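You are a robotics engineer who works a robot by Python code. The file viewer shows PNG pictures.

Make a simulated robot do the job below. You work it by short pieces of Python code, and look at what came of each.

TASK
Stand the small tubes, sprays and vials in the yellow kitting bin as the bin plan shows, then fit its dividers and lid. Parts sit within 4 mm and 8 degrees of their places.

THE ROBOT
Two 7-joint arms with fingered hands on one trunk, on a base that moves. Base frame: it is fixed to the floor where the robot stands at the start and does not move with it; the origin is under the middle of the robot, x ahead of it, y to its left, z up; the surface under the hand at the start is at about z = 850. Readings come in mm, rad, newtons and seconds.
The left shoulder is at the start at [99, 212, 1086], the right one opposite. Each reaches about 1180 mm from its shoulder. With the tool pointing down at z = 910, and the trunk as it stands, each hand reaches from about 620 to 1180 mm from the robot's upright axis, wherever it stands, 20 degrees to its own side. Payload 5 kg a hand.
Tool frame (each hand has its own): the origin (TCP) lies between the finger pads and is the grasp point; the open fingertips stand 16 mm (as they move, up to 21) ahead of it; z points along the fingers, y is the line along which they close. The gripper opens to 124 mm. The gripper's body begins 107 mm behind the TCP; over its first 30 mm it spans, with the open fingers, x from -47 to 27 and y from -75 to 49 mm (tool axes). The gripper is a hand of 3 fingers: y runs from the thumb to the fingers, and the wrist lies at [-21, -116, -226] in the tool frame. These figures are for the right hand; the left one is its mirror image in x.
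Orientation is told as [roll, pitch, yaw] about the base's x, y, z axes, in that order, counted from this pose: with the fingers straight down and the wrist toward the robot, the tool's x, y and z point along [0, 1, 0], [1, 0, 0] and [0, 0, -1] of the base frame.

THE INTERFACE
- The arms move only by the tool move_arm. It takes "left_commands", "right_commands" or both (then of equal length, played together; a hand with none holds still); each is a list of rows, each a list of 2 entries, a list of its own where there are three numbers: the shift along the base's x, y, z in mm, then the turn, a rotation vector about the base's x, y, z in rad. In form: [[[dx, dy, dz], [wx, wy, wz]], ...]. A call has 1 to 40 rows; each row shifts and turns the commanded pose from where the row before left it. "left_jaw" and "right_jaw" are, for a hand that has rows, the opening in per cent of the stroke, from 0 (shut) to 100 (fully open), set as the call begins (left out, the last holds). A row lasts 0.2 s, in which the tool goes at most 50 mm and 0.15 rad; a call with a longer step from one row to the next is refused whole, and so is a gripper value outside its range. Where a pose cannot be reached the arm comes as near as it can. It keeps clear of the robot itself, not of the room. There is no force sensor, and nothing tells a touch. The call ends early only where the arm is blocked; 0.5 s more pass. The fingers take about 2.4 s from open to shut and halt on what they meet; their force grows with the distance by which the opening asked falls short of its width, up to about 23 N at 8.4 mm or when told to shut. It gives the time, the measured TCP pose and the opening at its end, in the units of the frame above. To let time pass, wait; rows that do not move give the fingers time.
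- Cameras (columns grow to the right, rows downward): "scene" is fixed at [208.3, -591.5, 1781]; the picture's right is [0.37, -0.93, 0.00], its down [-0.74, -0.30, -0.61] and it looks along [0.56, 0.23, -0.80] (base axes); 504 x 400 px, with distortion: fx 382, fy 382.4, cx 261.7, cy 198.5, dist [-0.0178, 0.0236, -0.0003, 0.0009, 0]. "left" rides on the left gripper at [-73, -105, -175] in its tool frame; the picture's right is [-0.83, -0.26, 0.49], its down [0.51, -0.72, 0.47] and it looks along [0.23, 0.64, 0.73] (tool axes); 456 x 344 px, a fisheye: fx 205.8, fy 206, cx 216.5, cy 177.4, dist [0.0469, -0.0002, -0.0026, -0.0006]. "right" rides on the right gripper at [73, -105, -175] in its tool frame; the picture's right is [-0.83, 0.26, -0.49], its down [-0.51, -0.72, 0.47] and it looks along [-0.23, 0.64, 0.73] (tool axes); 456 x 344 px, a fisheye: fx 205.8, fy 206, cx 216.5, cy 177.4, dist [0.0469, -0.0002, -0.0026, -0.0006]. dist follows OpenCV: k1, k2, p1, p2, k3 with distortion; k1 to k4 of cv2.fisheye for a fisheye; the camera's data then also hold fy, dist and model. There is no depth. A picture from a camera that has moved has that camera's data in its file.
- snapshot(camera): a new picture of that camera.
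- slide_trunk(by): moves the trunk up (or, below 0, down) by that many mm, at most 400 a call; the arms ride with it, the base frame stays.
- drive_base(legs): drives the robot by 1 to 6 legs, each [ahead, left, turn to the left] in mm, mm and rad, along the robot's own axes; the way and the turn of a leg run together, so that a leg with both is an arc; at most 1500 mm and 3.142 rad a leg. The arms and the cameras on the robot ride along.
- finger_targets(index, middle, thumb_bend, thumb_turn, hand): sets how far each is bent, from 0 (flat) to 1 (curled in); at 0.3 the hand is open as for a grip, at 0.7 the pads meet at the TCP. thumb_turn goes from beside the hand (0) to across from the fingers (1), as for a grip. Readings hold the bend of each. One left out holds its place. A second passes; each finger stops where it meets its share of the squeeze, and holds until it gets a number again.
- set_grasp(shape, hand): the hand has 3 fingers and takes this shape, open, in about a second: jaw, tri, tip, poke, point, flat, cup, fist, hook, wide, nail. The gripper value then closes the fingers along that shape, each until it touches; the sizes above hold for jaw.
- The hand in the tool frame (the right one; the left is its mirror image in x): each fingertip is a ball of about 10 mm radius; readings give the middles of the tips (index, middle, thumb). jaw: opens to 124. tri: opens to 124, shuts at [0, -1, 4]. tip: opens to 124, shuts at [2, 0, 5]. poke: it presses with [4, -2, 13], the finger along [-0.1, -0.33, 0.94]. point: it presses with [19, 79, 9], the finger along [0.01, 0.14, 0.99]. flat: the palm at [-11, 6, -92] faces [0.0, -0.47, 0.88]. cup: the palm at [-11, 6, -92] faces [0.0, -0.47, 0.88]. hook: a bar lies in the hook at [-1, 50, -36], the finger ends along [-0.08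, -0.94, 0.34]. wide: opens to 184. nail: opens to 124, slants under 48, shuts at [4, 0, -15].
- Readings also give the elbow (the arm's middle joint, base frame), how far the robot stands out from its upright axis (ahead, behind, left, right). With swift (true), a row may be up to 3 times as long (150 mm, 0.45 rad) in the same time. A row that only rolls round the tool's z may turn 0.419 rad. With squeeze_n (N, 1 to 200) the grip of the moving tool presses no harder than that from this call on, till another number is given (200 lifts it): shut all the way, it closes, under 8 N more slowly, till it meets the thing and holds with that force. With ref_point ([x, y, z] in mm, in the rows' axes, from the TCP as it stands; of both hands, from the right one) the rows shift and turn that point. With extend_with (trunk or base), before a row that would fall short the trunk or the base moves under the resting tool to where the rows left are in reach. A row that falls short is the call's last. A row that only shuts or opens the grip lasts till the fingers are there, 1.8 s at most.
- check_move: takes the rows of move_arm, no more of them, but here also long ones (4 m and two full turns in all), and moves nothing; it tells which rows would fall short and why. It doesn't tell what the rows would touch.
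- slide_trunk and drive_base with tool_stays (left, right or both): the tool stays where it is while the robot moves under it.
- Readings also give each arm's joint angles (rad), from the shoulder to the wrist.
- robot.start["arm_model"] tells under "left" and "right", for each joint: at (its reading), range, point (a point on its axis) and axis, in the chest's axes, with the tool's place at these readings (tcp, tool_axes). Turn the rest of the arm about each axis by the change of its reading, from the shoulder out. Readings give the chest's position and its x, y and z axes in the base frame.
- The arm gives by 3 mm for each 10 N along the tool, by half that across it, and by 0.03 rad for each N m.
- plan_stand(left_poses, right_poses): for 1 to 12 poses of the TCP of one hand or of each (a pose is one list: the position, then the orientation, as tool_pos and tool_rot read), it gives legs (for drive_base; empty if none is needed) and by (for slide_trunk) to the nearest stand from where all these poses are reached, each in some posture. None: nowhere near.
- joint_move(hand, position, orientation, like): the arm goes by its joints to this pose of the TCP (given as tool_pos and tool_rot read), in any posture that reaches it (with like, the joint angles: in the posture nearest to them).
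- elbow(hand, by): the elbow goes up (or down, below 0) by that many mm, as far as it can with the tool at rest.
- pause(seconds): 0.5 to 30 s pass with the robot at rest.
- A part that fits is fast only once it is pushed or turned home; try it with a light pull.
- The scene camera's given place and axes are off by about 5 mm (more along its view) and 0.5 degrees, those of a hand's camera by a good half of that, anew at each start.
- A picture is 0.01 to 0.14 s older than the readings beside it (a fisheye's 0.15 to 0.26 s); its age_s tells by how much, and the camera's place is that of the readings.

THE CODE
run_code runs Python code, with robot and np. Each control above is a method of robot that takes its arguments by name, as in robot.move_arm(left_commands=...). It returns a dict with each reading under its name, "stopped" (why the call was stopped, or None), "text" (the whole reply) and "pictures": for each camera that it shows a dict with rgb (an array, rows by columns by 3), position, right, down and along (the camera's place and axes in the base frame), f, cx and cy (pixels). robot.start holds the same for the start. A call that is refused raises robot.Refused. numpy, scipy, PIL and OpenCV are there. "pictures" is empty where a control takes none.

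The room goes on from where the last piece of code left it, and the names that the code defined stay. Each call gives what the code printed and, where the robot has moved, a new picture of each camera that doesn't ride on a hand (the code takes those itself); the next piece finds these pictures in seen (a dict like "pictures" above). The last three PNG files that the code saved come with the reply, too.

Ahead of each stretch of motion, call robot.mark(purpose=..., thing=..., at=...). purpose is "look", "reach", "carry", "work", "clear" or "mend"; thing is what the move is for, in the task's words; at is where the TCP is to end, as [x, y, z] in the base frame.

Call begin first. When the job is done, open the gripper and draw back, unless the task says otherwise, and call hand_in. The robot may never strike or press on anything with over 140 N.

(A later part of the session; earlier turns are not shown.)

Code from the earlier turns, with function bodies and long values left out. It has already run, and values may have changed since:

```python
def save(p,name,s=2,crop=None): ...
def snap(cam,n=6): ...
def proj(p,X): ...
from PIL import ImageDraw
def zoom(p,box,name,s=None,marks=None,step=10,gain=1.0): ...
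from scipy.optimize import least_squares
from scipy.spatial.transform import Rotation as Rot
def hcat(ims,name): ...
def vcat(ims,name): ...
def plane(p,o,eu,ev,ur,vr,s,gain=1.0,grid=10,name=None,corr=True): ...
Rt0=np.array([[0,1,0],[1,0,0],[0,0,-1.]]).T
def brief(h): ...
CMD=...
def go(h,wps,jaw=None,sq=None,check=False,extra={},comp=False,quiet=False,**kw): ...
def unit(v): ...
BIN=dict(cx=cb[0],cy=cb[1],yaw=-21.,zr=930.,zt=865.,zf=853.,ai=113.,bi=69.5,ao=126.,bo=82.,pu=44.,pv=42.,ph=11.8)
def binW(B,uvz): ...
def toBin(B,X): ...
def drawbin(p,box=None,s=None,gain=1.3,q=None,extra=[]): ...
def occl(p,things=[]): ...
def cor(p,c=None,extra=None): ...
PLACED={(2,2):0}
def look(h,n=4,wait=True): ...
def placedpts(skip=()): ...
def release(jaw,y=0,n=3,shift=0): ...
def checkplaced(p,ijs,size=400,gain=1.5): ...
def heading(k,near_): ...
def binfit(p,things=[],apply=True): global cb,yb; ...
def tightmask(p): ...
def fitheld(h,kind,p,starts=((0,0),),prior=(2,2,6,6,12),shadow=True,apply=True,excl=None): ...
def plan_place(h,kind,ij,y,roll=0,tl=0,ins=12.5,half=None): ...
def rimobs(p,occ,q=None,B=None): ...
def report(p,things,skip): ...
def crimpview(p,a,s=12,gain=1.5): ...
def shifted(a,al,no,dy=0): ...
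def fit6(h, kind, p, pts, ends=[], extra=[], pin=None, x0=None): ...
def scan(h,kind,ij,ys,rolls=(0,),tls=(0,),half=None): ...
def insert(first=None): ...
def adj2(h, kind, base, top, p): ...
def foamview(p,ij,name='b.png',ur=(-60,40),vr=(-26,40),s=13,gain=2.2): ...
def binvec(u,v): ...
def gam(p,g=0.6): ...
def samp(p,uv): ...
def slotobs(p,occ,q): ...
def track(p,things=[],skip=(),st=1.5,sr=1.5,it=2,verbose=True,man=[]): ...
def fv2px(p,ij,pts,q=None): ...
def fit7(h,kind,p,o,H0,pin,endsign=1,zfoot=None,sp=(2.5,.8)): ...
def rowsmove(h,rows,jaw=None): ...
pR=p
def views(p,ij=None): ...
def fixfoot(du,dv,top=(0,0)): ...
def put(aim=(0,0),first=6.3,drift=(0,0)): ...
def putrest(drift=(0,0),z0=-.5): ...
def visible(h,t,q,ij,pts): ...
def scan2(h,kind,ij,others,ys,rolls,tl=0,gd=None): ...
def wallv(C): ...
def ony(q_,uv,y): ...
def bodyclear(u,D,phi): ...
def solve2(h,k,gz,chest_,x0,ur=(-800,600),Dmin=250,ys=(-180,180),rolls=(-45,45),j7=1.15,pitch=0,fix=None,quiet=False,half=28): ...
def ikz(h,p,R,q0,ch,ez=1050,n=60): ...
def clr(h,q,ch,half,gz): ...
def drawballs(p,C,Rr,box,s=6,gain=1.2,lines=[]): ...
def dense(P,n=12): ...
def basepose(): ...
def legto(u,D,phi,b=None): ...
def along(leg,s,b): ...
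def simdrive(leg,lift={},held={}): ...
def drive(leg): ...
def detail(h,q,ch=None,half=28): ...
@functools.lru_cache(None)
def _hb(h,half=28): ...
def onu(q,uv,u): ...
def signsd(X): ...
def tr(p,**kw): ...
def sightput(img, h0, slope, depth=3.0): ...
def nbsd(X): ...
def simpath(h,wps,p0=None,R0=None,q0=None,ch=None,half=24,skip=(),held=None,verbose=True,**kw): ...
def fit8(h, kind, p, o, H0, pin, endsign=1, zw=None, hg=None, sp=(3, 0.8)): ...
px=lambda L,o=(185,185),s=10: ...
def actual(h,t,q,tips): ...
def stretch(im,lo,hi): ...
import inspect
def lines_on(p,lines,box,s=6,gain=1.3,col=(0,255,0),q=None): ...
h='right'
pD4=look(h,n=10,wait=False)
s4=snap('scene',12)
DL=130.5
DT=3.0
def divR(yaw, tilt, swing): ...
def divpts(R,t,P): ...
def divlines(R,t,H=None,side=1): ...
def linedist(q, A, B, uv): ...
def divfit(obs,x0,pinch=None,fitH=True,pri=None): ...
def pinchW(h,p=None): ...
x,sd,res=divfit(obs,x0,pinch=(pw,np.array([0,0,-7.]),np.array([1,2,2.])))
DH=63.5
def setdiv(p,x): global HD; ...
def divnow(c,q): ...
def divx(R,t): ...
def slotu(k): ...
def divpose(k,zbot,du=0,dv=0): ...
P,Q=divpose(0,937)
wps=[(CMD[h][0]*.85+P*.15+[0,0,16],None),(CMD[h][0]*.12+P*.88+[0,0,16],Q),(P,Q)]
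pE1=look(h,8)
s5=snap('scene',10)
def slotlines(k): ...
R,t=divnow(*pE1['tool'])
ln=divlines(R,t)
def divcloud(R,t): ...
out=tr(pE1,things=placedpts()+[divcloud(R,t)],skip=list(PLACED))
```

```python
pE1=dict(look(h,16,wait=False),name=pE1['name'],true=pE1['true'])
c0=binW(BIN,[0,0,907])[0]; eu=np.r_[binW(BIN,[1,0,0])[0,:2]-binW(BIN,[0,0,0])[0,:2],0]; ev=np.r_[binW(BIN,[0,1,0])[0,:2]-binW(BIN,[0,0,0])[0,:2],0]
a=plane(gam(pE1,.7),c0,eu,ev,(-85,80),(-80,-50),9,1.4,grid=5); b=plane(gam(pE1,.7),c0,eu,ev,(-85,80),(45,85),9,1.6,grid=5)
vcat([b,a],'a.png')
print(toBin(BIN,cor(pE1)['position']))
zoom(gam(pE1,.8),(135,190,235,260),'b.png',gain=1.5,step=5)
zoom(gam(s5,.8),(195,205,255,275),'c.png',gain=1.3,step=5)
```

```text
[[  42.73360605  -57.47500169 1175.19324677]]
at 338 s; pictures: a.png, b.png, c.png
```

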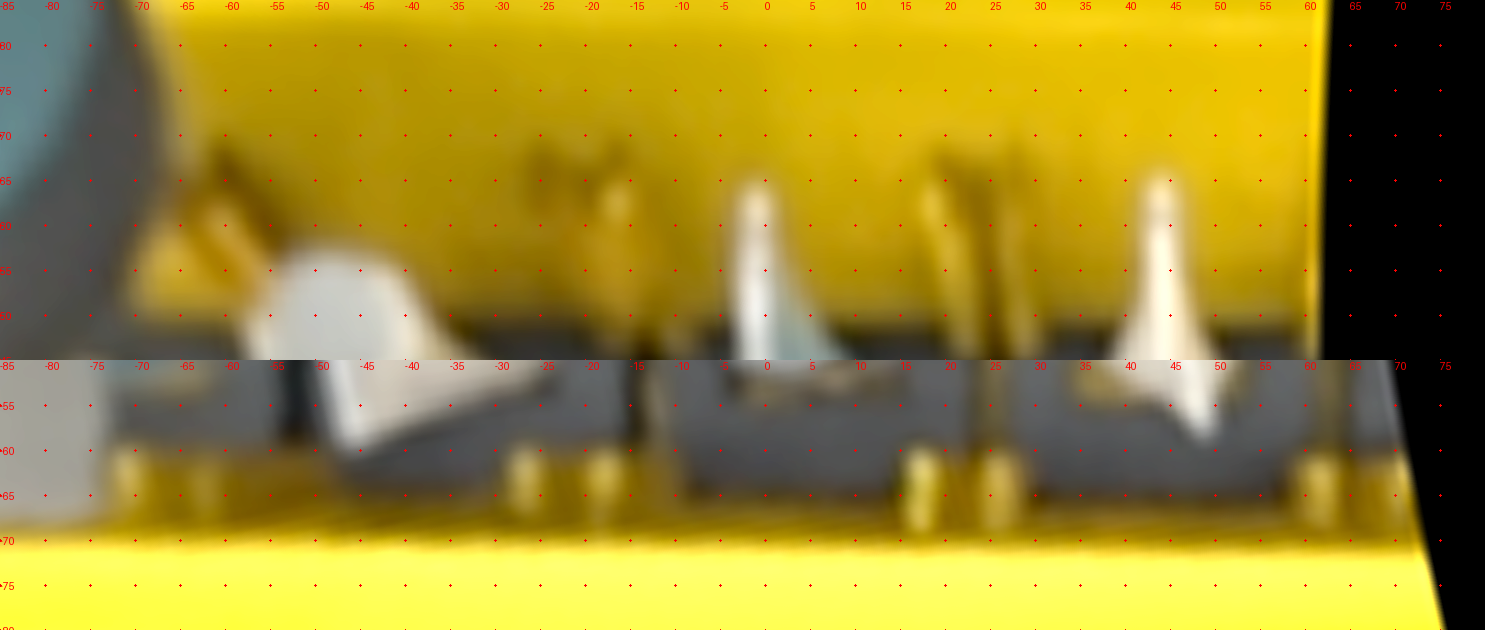

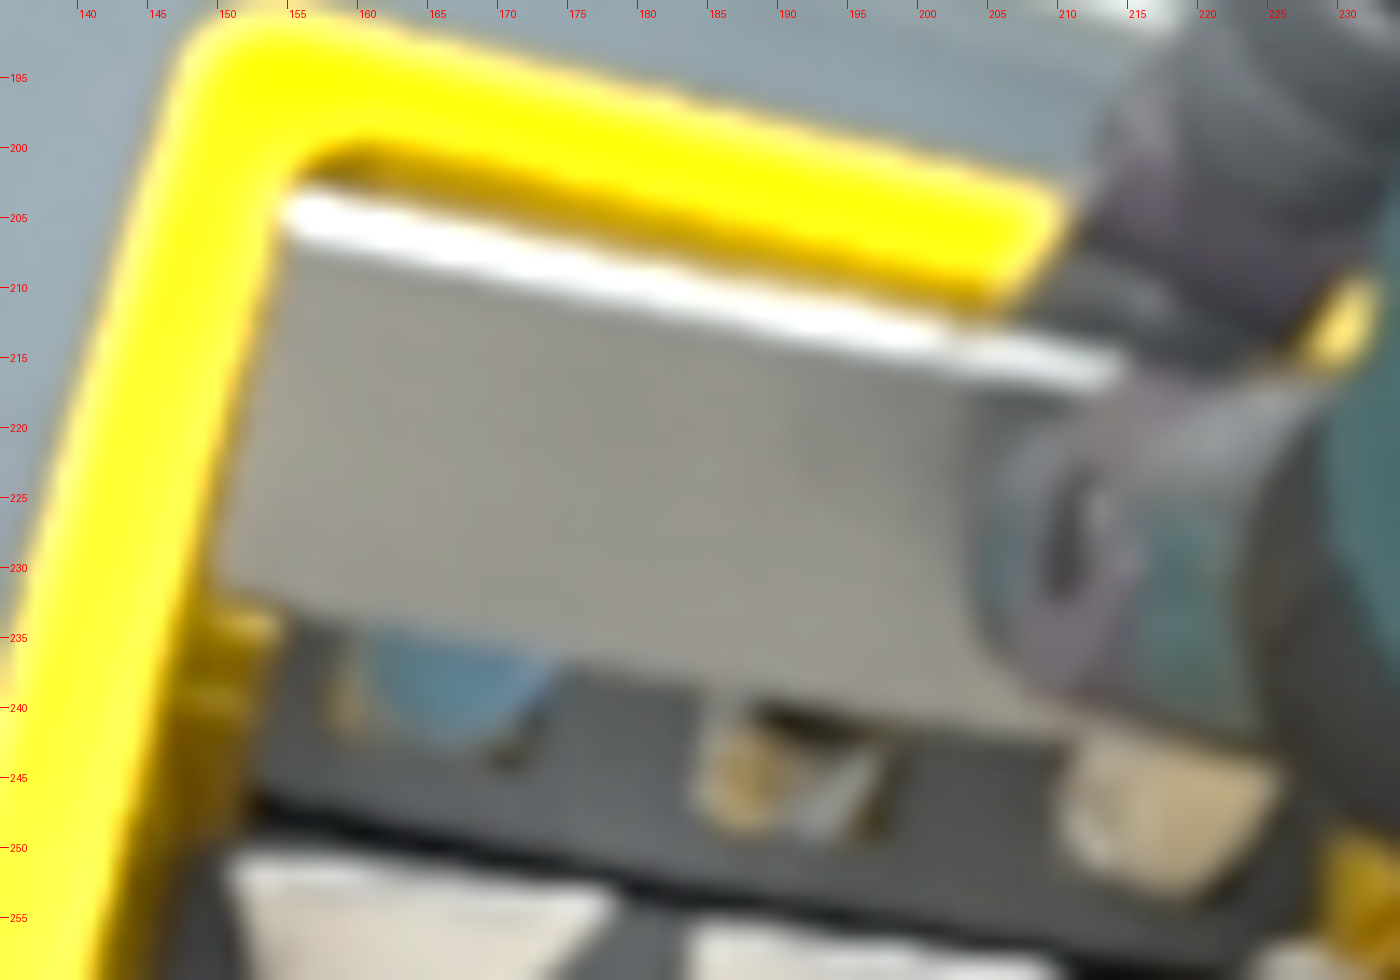

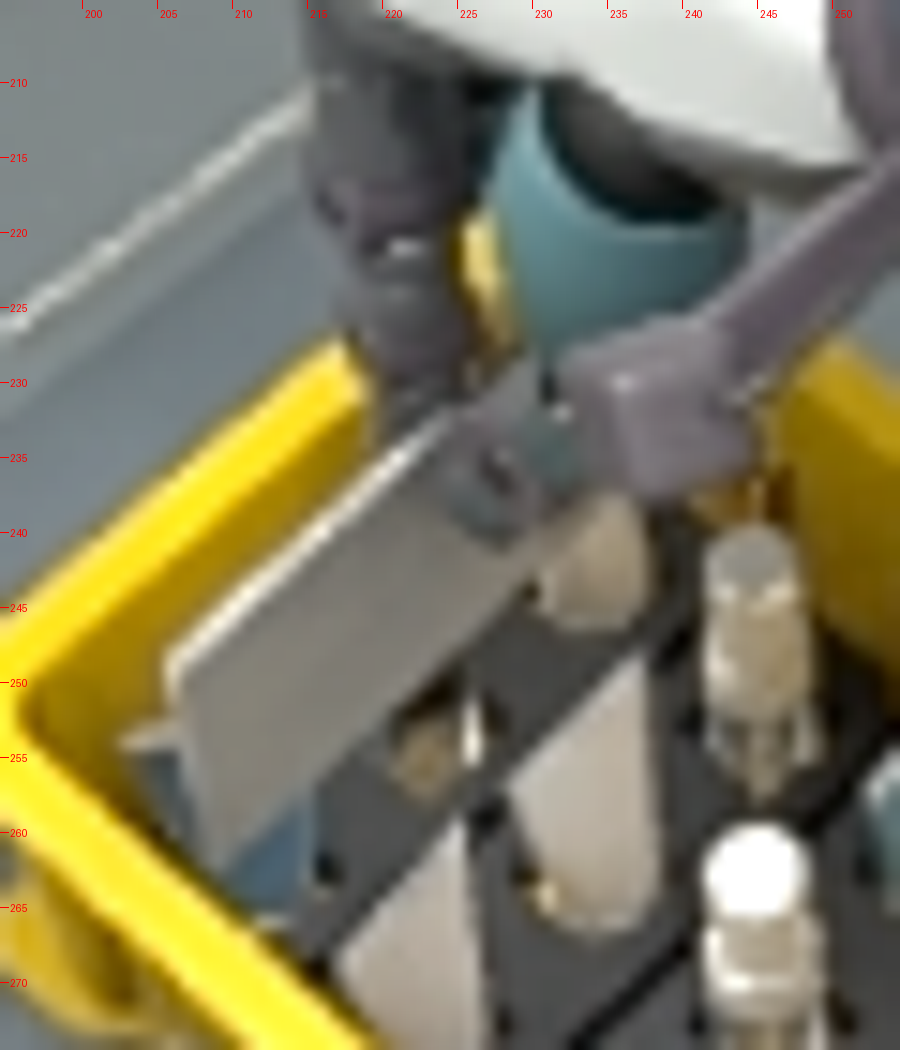

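```python
from scipy.ndimage import map_coordinates as mapc
def prof(p,uv,n,t,w=2.5,tl=1.0):
    s=np.arange(-w,w+.01,.1); a=np.linspace(-tl,tl,5); P=uv+s[:,None,None]*n+a[None,:,None]*t
    im=p['rgb'].astype(float)
    return s,np.stack([mapc(im[...,c],[P[...,1],P[...,0]],order=3,mode='nearest').mean(1) for c in range(3)],1)
def divedges(p,x,rng,w=2.2,mask=None,thr=5):
    q=cor(p); R=divR(*x[3:6]); t=x[:3]; H=x[6]; l=DL/2; n=np.sign((q['position']-t)@R[:,0])*DT/2; out=[]
    for kind,vals in rng.items():
        for a in vals:
            P0,d={'top':([0,a,0],[0,1,0]),'bot':([n,a,-H],[0,1,0]),'front':([0,-l,-a],[0,0,-1]),'back':([0,l,-a],[0,0,-1])}[kind]
            U=proj(q,divpts(R,t,[P0,np.add(P0,d)])); tt=unit(U[1]-U[0]); nn=np.array([-tt[1],tt[0]])
            if not(3<U[0,0]<p['rgb'].shape[1]-3 and 3<U[0,1]<p['rgb'].shape[0]-3): continue
            if mask is not None and mask[int(round(U[0,1])),int(round(U[0,0]))]: continue
            s,C=prof(p,U[0],nn,tt,w)
            g=C.min(1) if kind=='top' else np.linalg.norm(np.gradient(C,.1,axis=0),axis=1)
            i=np.argmax(g)
            if i<2 or i>len(s)-3 or (kind!='top' and g[i]<thr): continue
            out.append((q,kind,U[0]+s[i]*nn,.4 if kind=='top' else .6))
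    return out
def showobs(p,x,obs,box,s,gain=1.4,extra=[]):
    im=lines_on(gam(p,.8),divlines(divR(*x[3:6]),x[:3],x[6])+extra,box,s,gain); d=ImageDraw.Draw(im); q=cor(p)
    for o in obs:
        if np.allclose(o[0]['position'],q['position']):
            a=(np.array(o[2])-[box[0]-.5,box[1]-.5])*s; d.ellipse([a[0]-2,a[1]-2,a[0]+2,a[1]+2],fill=(255,0,0))
    return im
def pinchT(p):
    tp=p['tips']; m=(tp[0]+tp[2])/2; c,q=p.get('true',p['tool']); return c+q.as_matrix()@Rt0@m
def divreport(x):
    R=divR(*x[3:6]); t=x[:3]; l=DL/2; c=toBin(BIN,divpts(R,t,[[0,-l,-x[6]],[0,l,-x[6]],[0,-l,0],[0,l,0]])); print('bf',c[0].round(1),'bb',c[1].round(1),'tf',c[2].round(1),'tb',c[3].round(1),'yaw-bin',round(x[3]-BIN['yaw'],2),'tilt',x[4].round(1),'swing',x[5].round(1),'H',x[6].round(1)); return c
x=divx(*divnow(*pE1['true'])); divreport(x)
rh={'top':np.arange(-60,-8,5),'bot':np.arange(-60,10,5),'front':np.arange(8,60,8)}
rs={'top':np.arange(-60,-10,6),'bot':np.arange(-55,0,6),'front':np.arange(8,60,10)}
for it in range(3):
    obs=divedges(pE1,x,rh)+divedges(s5,x,rs,w=1.6)
    x,sd,res=divfit(obs,x,pinch=(pinchT(pE1),np.array([0,0,-7.5]),np.array([.7,2,2.])),fitH=True)
print(sd.round(2),res.round(1)); divreport(x); print('pinch in div',(pinchT(pE1)-x[:3])@divR(*x[3:6]))
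hcat([showobs(pE1,x,obs,(140,195,235,255),9),showobs(s5,x,obs,(195,215,250,275),10)],'a.png')
```

```text
bf [-64.7 -64.6 935.4] bb [-64.2  65.9 935.7] tf [-64.9 -64.8 998.9] tb [-64.4  65.7 999.2] yaw-bin -0.2 tilt -0.1 swing 0.2 H 63.5
[0.56 0.74 1.34 0.61 2.41 0.92 5.22] [-0.2 -0.4 -0.2 -0.2 -0.3 -0.3 -0.3 -0.3 -0.1 -0.4  0.6 -1.3  0.1  0.1  0.1 -0.1 -0.1  0.2 -0.2 -0.  -0.1 -0.4 -0.6  0.   0.   0.7  0.5  0.2 -0.1 -0.3 -0.3
 -0.2  0.3  0.6  0.8  0.5  0.5  0.8  0.5  0.7  0.7  0.5  0.4  0.1  0.4  0.6  0.4  0.2  0.2  0.5  0.3 -0.8 -0.9 -0.5  0.   0.2  0.4  0.2  1.1 -0.2]
bf [-61.  -68.8 938.1] bb [-67.3  61.5 932.5] tf [-62.7 -66.2 999.4] tb [-69.1  64.  993.8] yaw-bin 2.78 tilt -1.5 swing -2.5 H 61.4
pinch in div [ 0.29650177  0.44714671 -5.3383678 ]
at 338 s; pictures: a.png
```

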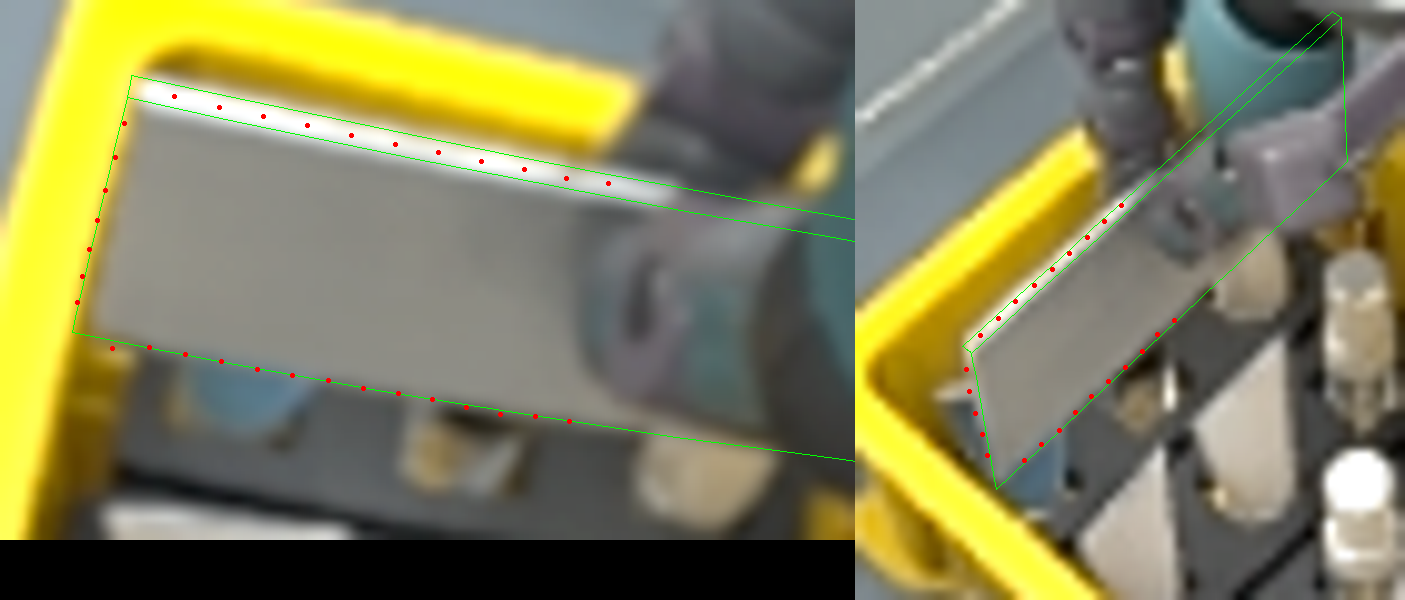

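```python
def divedges(p,x,rng,w=2.2,mask=None,thr=5,blue=('front',)):
    q=cor(p); R=divR(*x[3:6]); t=x[:3]; H=x[6]; l=DL/2; n=np.sign((q['position']-t)@R[:,0])*DT/2; out=[]
    for kind,vals in rng.items():
        for a in vals:
            P0,d={'top':([0,a,0],[0,1,0]),'bot':([n,a,-H],[0,1,0]),'front':([0,-l,-a],[0,0,-1]),'back':([0,l,-a],[0,0,-1])}[kind]
            U=proj(q,divpts(R,t,[P0,np.add(P0,d)])); tt=unit(U[1]-U[0]); nn=np.array([-tt[1],tt[0]])
            if not(3<U[0,0]<p['rgb'].shape[1]-3 and 3<U[0,1]<p['rgb'].shape[0]-3): continue
            if mask is not None and mask[int(round(U[0,1])),int(round(U[0,0]))]: continue
            s,C=prof(p,U[0],nn,tt,w)
            if kind=='top': g=C.min(1)
            elif kind in blue: g=np.abs(np.gradient(C[:,2],.1))
            else: g=np.linalg.norm(np.gradient(C,.1,axis=0),axis=1)
            i=np.argmax(g)
            if i<2 or i>len(s)-3 or (kind!='top' and g[i]<thr): continue
            out.append((q,kind,U[0]+s[i]*nn,.4 if kind=='top' else .6))
    return out
x=divx(*divnow(*pE1['true']))
rh={'top':np.arange(-60,-8,5),'bot':np.arange(-55,10,5),'front':np.arange(8,62,6)}
for it in range(3):
    obs=divedges(pE1,x,rh)+divedges(s5,x,rs,w=1.6)
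    x,sd,res=divfit(obs,x,pinch=(pinchT(pE1),np.array([0,0,-7.5]),np.array([.7,2,2.])),fitH=True)
print(sd.round(2),res.round(1)); divreport(x); print('pinch in div',(pinchT(pE1)-x[:3])@divR(*x[3:6]))
hcat([showobs(pE1,x,obs,(140,195,235,255),9),showobs(s5,x,obs,(195,215,250,275),10)],'a.png')
x_,sd,res=divfit([o for o in obs if o[0]['model']=='fisheye'],x,pinch=(pinchT(pE1),np.array([0,0,-7.5]),np.array([.7,2,2.])),fitH=False); divreport(x_); print(sd.round(2))
x_,sd,res=divfit(obs,x,pinch=(pinchT(pE1),np.array([0,0,-7.5]),np.array([.7,2,2.])),fitH=False); divreport(x_); print(sd.round(2))
print(toBin(BIN,cor(s5)['position']))
```

```text
[0.63 0.91 1.65 0.63 2.   0.9  5.53] [-0.4 -0.4 -0.5 -0.2  0.  -0.2 -0.5 -0.   0.2 -0.5  0.7 -0.5  0.2 -0.3 -0.3 -0.3  0.2 -0.3 -0.  -0.2 -0.5 -0.5 -0.   0.1  1.   0.7  0.5  0.1 -0.  -0.  -0.4
 -0.2 -0.2  0.3  0.5  0.8  0.5  0.5  0.5  0.5  0.7  0.7  0.7  0.5  0.3  0.5  0.7  0.5  0.3  0.3  0.6  0.5 -1.2 -1.4 -0.7 -0.5  0.3 -0.4  0.8 -0.5  1.1  0.5]
bf [-65.1 -66.7 929.3] bb [-70.   63.7 926. ] tf [-63.5 -64.9 998.1] tb [-68.4  65.4 994.8] yaw-bin 2.15 tilt 1.4 swing -1.4 H 68.9
pinch in div [ 0.57523048 -0.98847836 -5.23923632]
bf [-61.4 -66.9 936.8] bb [-68.1  63.3 931.5] tf [ -62.   -64.3 1000.3] tb [-68.8  65.9 994.9] yaw-bin 2.95 tilt -0.5 swing -2.4 H 63.5
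[0.47 0.67 1.2  0.66 0.31 0.89 0.01]
bf [-63.2 -66.5 933.7] bb [-67.8  63.9 930.8] tf [-64.1 -65.1 997.2] tb [-68.7  65.3 994.3] yaw-bin 2.0 tilt -0.7 swing -1.3 H 63.5
[0.68 0.92 1.65 0.67 0.33 1.02 0.01]
[[ 339.23404529 -313.5603753  1780.65244526]]
at 338 s; pictures: a.png
```

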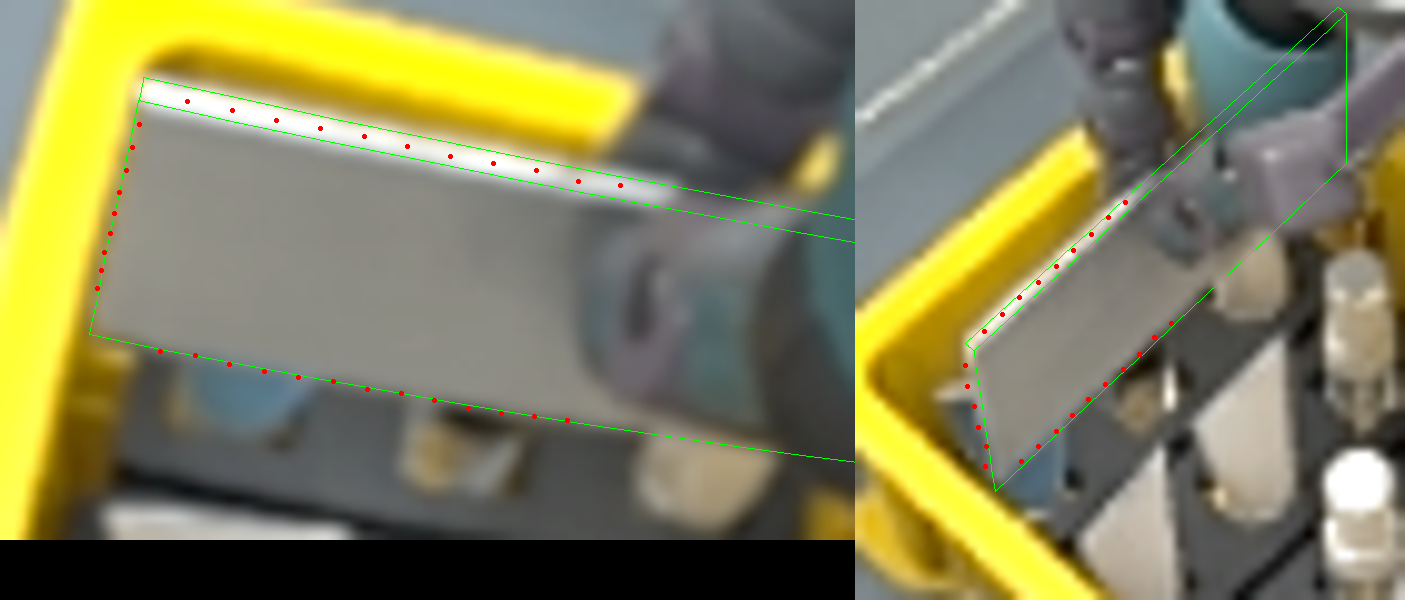

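```python
pL=look('left',10,wait=False)
save(pL,'a.png',3)
lines_on(gam(pL,.8),divlines(divR(*x_[3:6]),x_[:3],x_[6])+sum([slotlines(k) for k in range(4)],[]),(330,40,456,240),6,1.3).save('b.png')
print(toBin(BIN,cor(pL)['position']))
```

```text
[[-258.1822476   -51.09814242 1121.64162298]]
at 338 s; pictures: a.png, b.png
```

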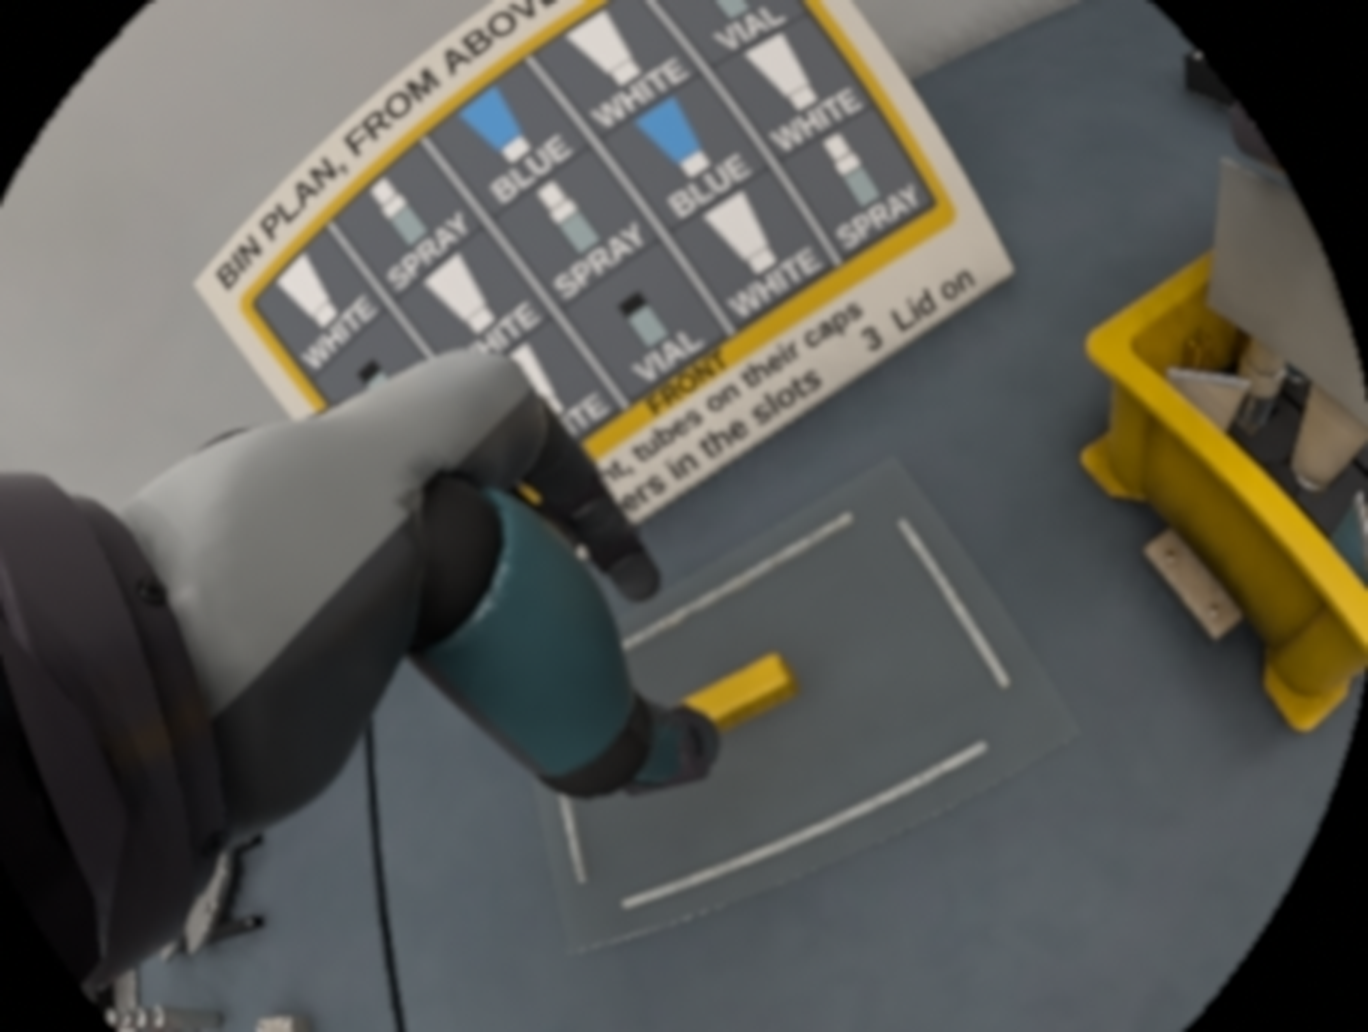

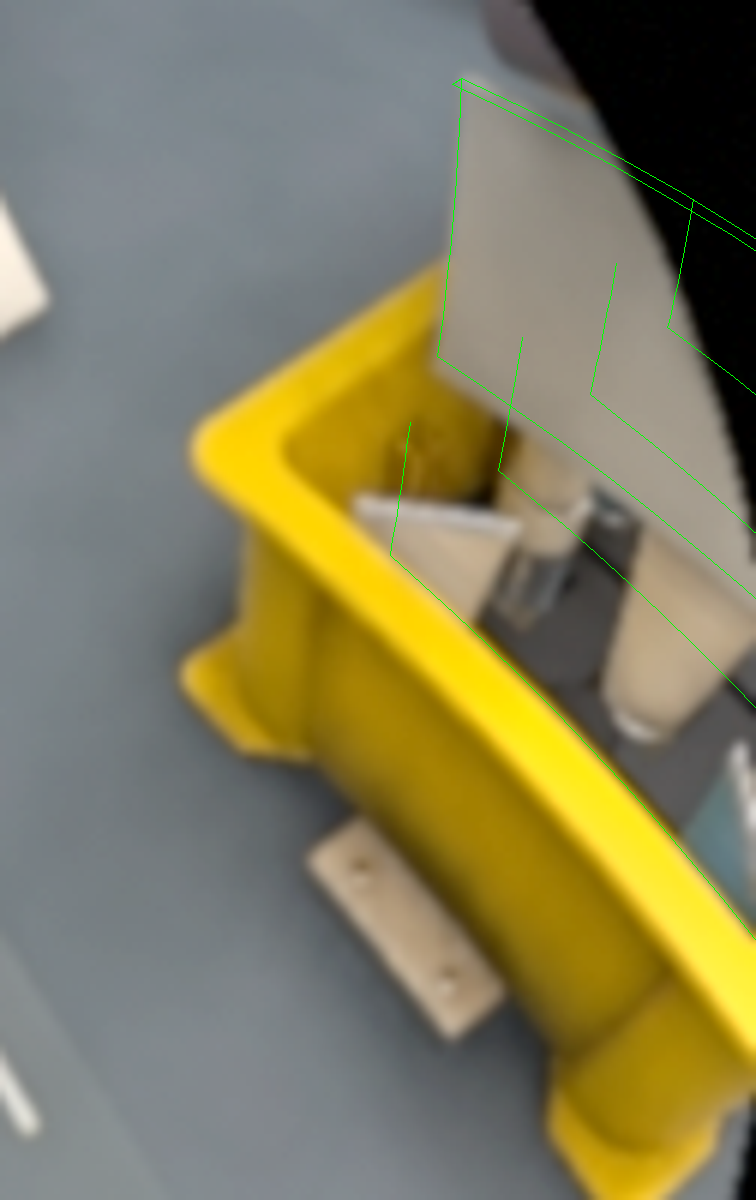

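```python
def dcl(x): return np.vstack(divlines(divR(*x[3:6]),x[:3],x[6])+divlines(divR(*x[3:6]),x[:3],x[6],-1))
tr(pL,things=placedpts()+[dcl(x_)],skip=list(PLACED))
drawbin(gam(pL,.8),box=(345,60,456,230),s=7,gain=1.3,extra=sum([slotlines(k) for k in range(2)],[])).save('b.png')
rl={'top':np.arange(42,64,4),'bot':np.arange(0,62,6),'back':np.arange(6,60,6)}
x=x_.copy()
for it in range(3):
    obs=divedges(pE1,x,rh)+divedges(s5,x,rs,w=1.6)+divedges(pL,x,{k:rl[k] for k in('bot','back')},w=2.5)
    x,sd,res=divfit(obs,x,pinch=(pinchT(pE1),np.array([0,0,-7.5]),np.array([.7,2,2.])),fitH=True)
print(sd.round(2),res.round(1)); divreport(x); print('pinch in div',(pinchT(pE1)-x[:3])@divR(*x[3:6]))
hcat([showobs(pE1,x,obs,(140,195,235,255),7),showobs(s5,x,obs,(195,215,250,275),8),showobs(pL,x,obs,(380,45,456,150),7,extra=divlines(divR(*x[3:6]),x[:3],x[6],-1))],'a.png')
```

```text
track pk 0 rim 3 slot 0 rms 0.1 tcp [ 794.7 -102.1  944.9] minus cmd [-0.1  0.  -0.1] [ 0.  0. -0.]
  slots {}
[0.35 0.61 1.11 0.36 0.56 0.55 1.1 ] [-0.5 -0.5 -0.3 -0.3 -0.  -0.3 -0.5 -0.   0.2 -0.5  0.7 -0.5  0.2 -0.3 -0.3 -0.5  0.2 -0.3 -0.  -0.2 -0.5 -0.5  0.1  0.1  1.4  1.   0.7  0.5  0.2  0.2 -0.2
  0.  -0.3  0.3  0.5  0.7  0.5  0.5  0.7  0.5  1.   1.   0.5  0.5  0.2  0.3  0.7  0.3  0.3  0.3  0.5  0.5 -1.2 -1.5 -1.  -0.7 -0.2 -1.  -1.2 -0.7  0.2  0.2
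 -1.2 -0.2  0.5  0.3  0.5  0.8  0.6  0.8  0.5  0.6 -0.   0.3 -0.2 -0.5 -0.8 -0.1 -0.4  0.7  0.2]
bf [-63.5 -66.6 933.2] bb [-68.   63.7 930.3] tf [-63.2 -65.2 998.7] tb [-67.7  65.2 995.9] yaw-bin 1.97 tilt 0.3 swing -1.3 H 65.6
pinch in div [-0.04948059 -0.71998997 -6.06899062]
at 338 s; pictures: b.png, a.png
```

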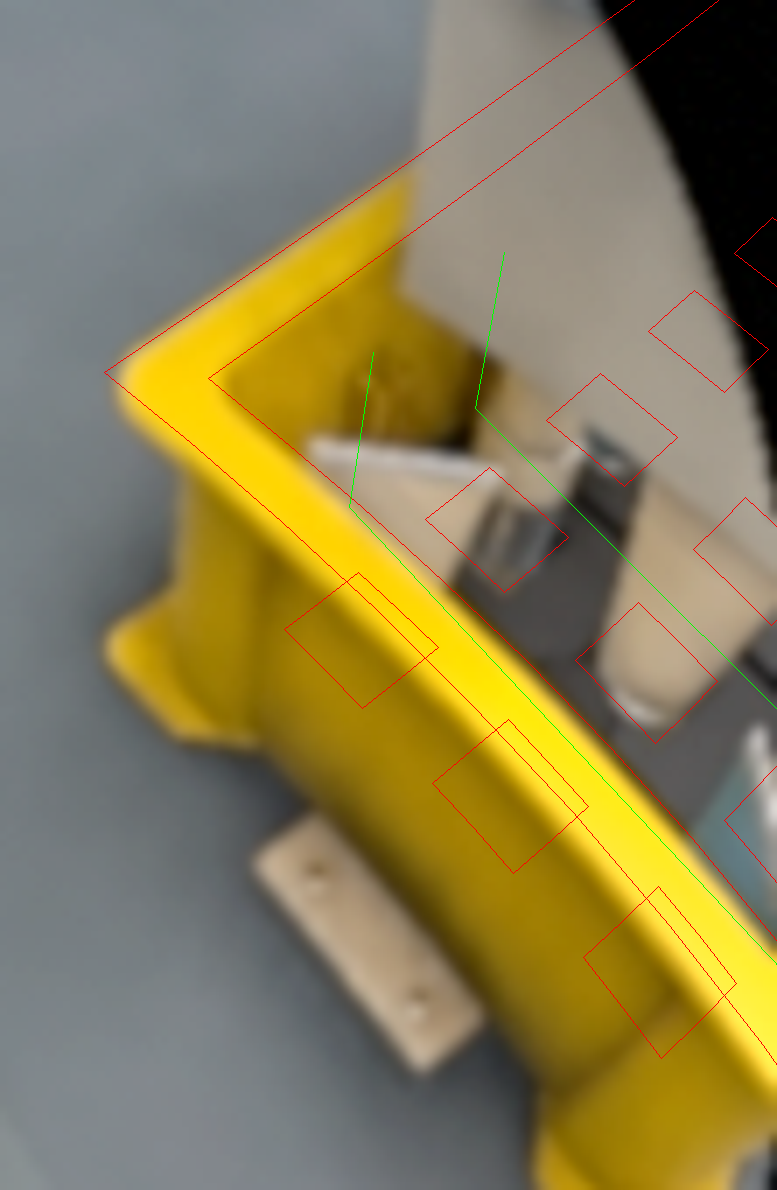

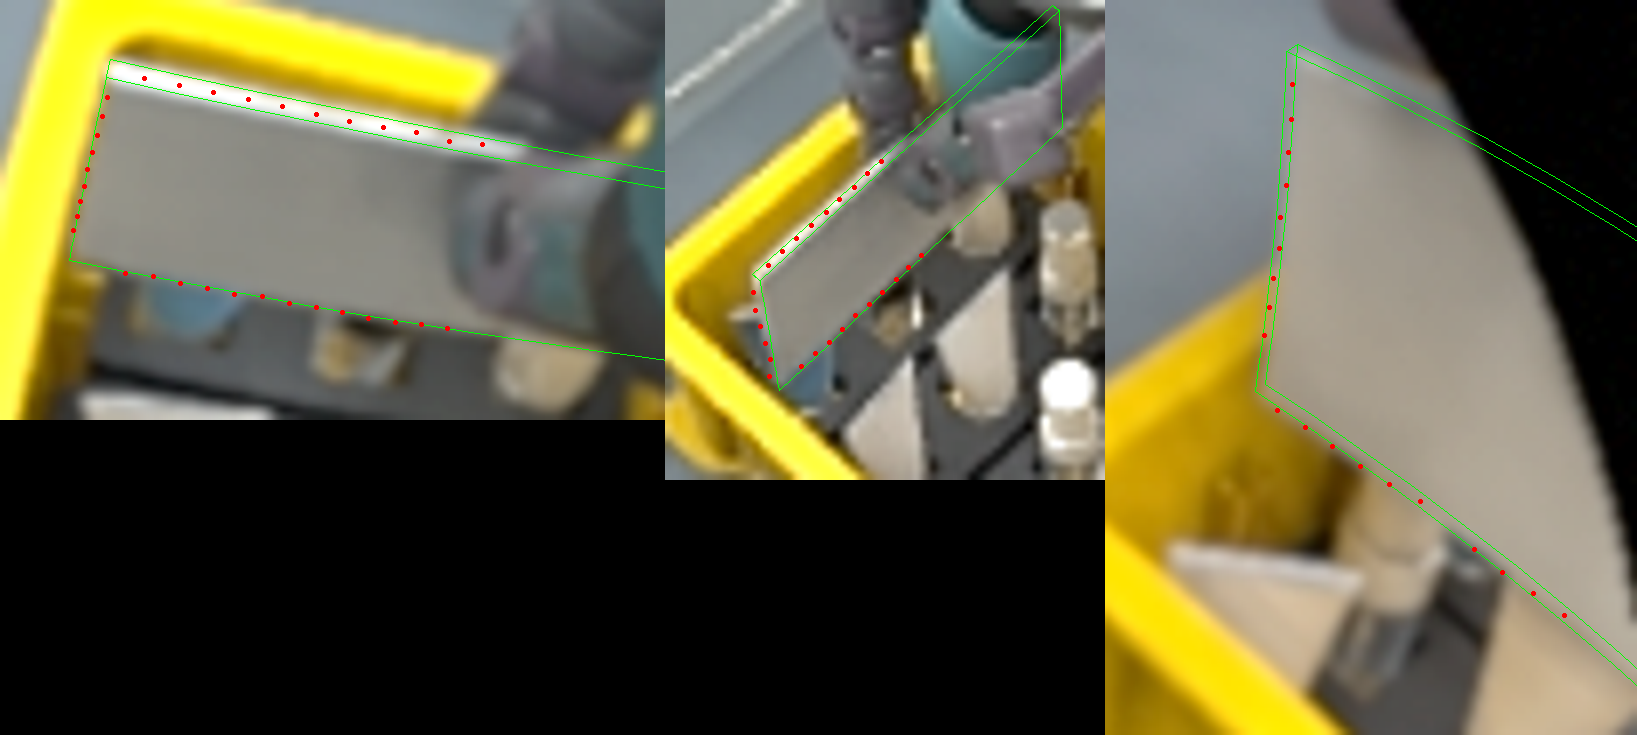

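```python
DH=65.0
def divmove(x,k,zbot,du=0,dv=0,dyaw=0,tilt=0,swing=0):
    R=divR(*x[3:6]); t=x[:3]; Rn=divR(BIN['yaw']+dyaw,tilt,swing); bn=binW(BIN,[slotu(k)+du,dv,zbot])[0]
    b=t+R@[0,0,-x[6]]; dR=Rn@R.T; c,q=CMD['right']
    return bn+dR@(c-b),Rot.from_matrix(dR)*q
def predict(x,old,new):
    dR=(new[1]*old[1].inv()).as_matrix(); R=dR@divR(*x[3:6]); t=new[0]+dR@(x[:3]-old[0]); y=divx(R,t); y[6]=x[6]; return y
def measure(x,h='right',left=True,scene=True,rh=None,rs=None,rl=None,fitH=False,extra=[],show=True,things=[]):
    global pR,pS,pLf,OBS
    pR=look(h,12); tr(pR,things=placedpts()+[dcl(x)]+things,skip=list(PLACED)); pS=snap('scene',10) if scene else None
    if left: pLf=look('left',10,wait=False); pLf['name']=pL['name']
    for it in range(3):
        obs=divedges(pR,x,rh)+(divedges(pS,x,rs,w=1.6) if scene else [])+(divedges(pLf,x,rl,w=2.5) if left else [])
        x,sd,res=divfit(obs,x,pinch=(pinchT(pR),np.array([0,PIN[0],PIN[1]]),np.array([.7,1.5,1.5])),fitH=fitH)
    OBS=obs; print('sd',sd.round(2),'rms',np.sqrt(np.mean(res**2)).round(2),len(obs)); divreport(x); print('pinch in div',((pinchT(pR)-x[:3])@divR(*x[3:6])).round(1))
    if show: showall(x,left,scene)
    return x
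def boxof(p,X,m=8):
    U=proj(cor(p),X); H_,W_=p['rgb'].shape[:2]; return (int(max(U[:,0].min()-m,0)),int(max(U[:,1].min()-m,0)),int(min(U[:,0].max()+m,W_)),int(min(U[:,1].max()+m,H_)))
def showall(x,left=True,scene=True,name='a.png'):
    ims=[showobs(pR,x,OBS,(138,195,250,265),7)]
    if scene: ims.append(showobs(pS,x,OBS,boxof(pS,dcl(x),5),7))
    if left: ims.append(showobs(pLf,x,OBS,boxof(pLf,divpts(divR(*x[3:6]),x[:3],[[0,66,0],[0,66,-DH-20],[0,10,-DH]]),12),6,extra=divlines(divR(*x[3:6]),x[:3],x[6],-1)))
    hcat(ims,name)
PIN=(-.7,-6.3)
old=CMD[h]; new=divmove(x,0,916.5,du=0.2,dyaw=-0.7); print(new[0]-old[0],new[1].as_euler('xyz',degrees=True))
go(h,[new],v=9,ease=(.7,),end=(.7,.4))
x1=predict(x,old,new); divreport(x1)
rl={'bot':np.arange(20,62,6),'back':np.arange(6,60,6)}
x=measure(x1,rh=rh,rs=rs,rl=rl); brief(h)
```

```text
[  0.36118251   0.47488579 -15.1707818 ] [10.94066913 -3.77170961 54.85174503]
right t 339.3 [650.0, -322.6, 981.8] [10.8 -3.8 55.1] gap 0.0 tips [[3.4, 5.4, 5.8], [-13.5, -3.1, -70.5], [0.2, -11.4, 3.2]] q [1.988, 0.986, -1.063, 2.061, 1.562, -1.183, 0.367] elb [468.9, -855.5, 1041.2]  
   err [-0.2 -0.9  0.3] [-0.04 -0.18  0.26]
bf [-66.9 -65.2 916.5] bb [-65.3  65.2 916.5] tf [-66.9 -65.2 982.1] tb [-65.3  65.2 982.1] yaw-bin -0.7 tilt -0.0 swing -0.0 H 65.6
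track pk 0 rim 16 slot 2 rms 0.33 tcp [ 649.6 -323.4  981.1] minus cmd [-0.6 -1.7 -0.4] [-0.02  0.02 -0.01]
  slots {-22: [(-24, -0.2), (-18, -0.1)]}
sd [0.25 0.43 0.56 0.37 0.29 0.56 0.01] rms 0.82 72
bf [-67.4 -65.6 917.5] bb [-65.7  64.9 918.1] tf [-67.9 -65.9 982.5] tb [-66.2  64.6 983.1] yaw-bin -0.72 tilt -0.4 swing 0.3 H 65.0
pinch in div [ 1.1 -0.7 -6. ]
right t 339.8 [650.1, -322.6, 981.7] [10.8 -3.8 55.1] gap 0.0 tips [[3.4, 5.4, 5.8], [-13.5, -3.1, -70.5], [0.2, -11.4, 3.2]] q [1.988, 0.986, -1.063, 2.059, 1.562, -1.185, 0.367] elb [468.9, -855.5, 1041.2]
at 340 s; pictures: scene, a.png
```

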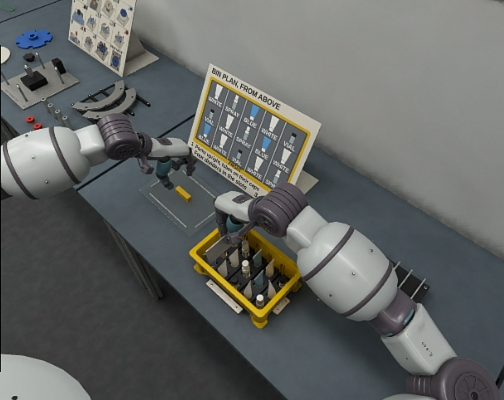

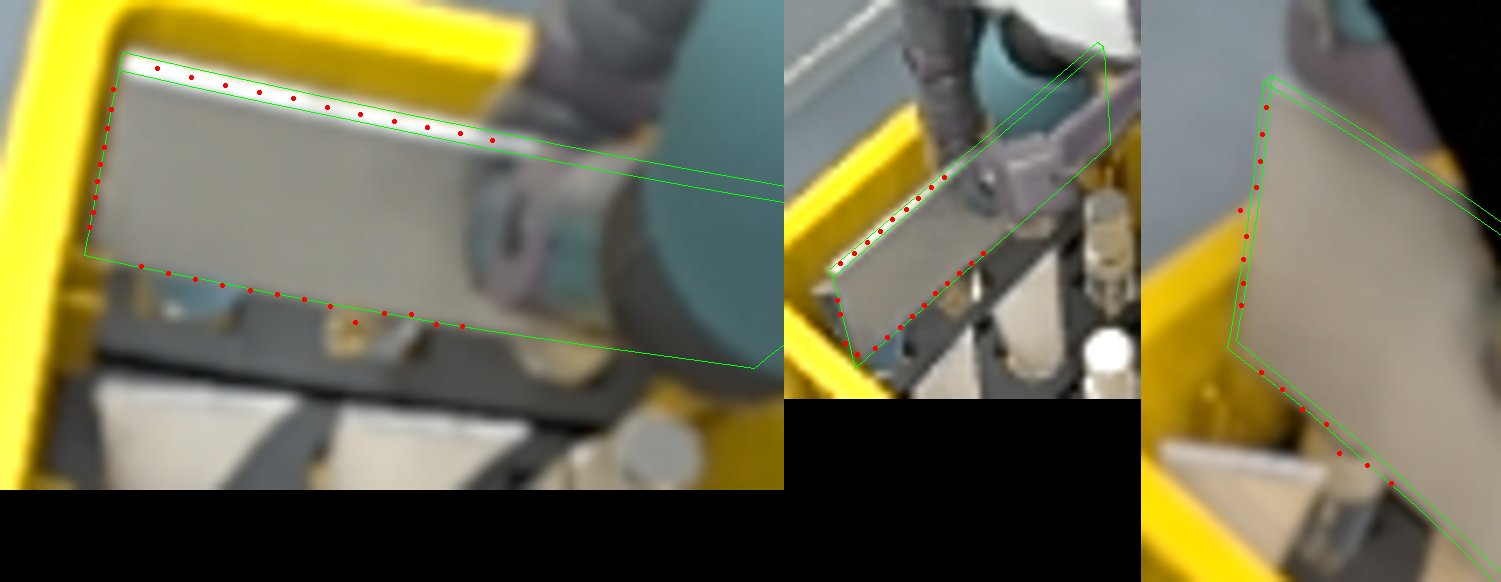

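```python
def ribview(p,name='b.png',ur=(-85,80)):
    c0=binW(BIN,[0,0,907])[0]
    a=plane(gam(p,.7),c0,eu,ev,ur,(-80,-50),9,1.4,grid=5); b=plane(gam(p,.7),c0,eu,ev,ur,(45,85),9,1.6,grid=5); vcat([b,a],name)
ribview(pR)
c0=binW(BIN,[0,0,866.8])[0]; plane(gam(pR,.7),c0,eu,ev,(-85,80),(-70,70),7,1.6,grid=10,name='c.png')
zoom(gam(pLf,.7),(385,85,430,135),'a.png',gain=1.5,step=5,marks=proj(cor(pLf),binW(BIN,[[-66.3-4.35,64,907],[-66.3+4.35,64,907],[-66.3-4.35,68,907],[-66.3+4.35,68,907]])))
```

```text
at 340 s; pictures: b.png, c.png, a.png
```

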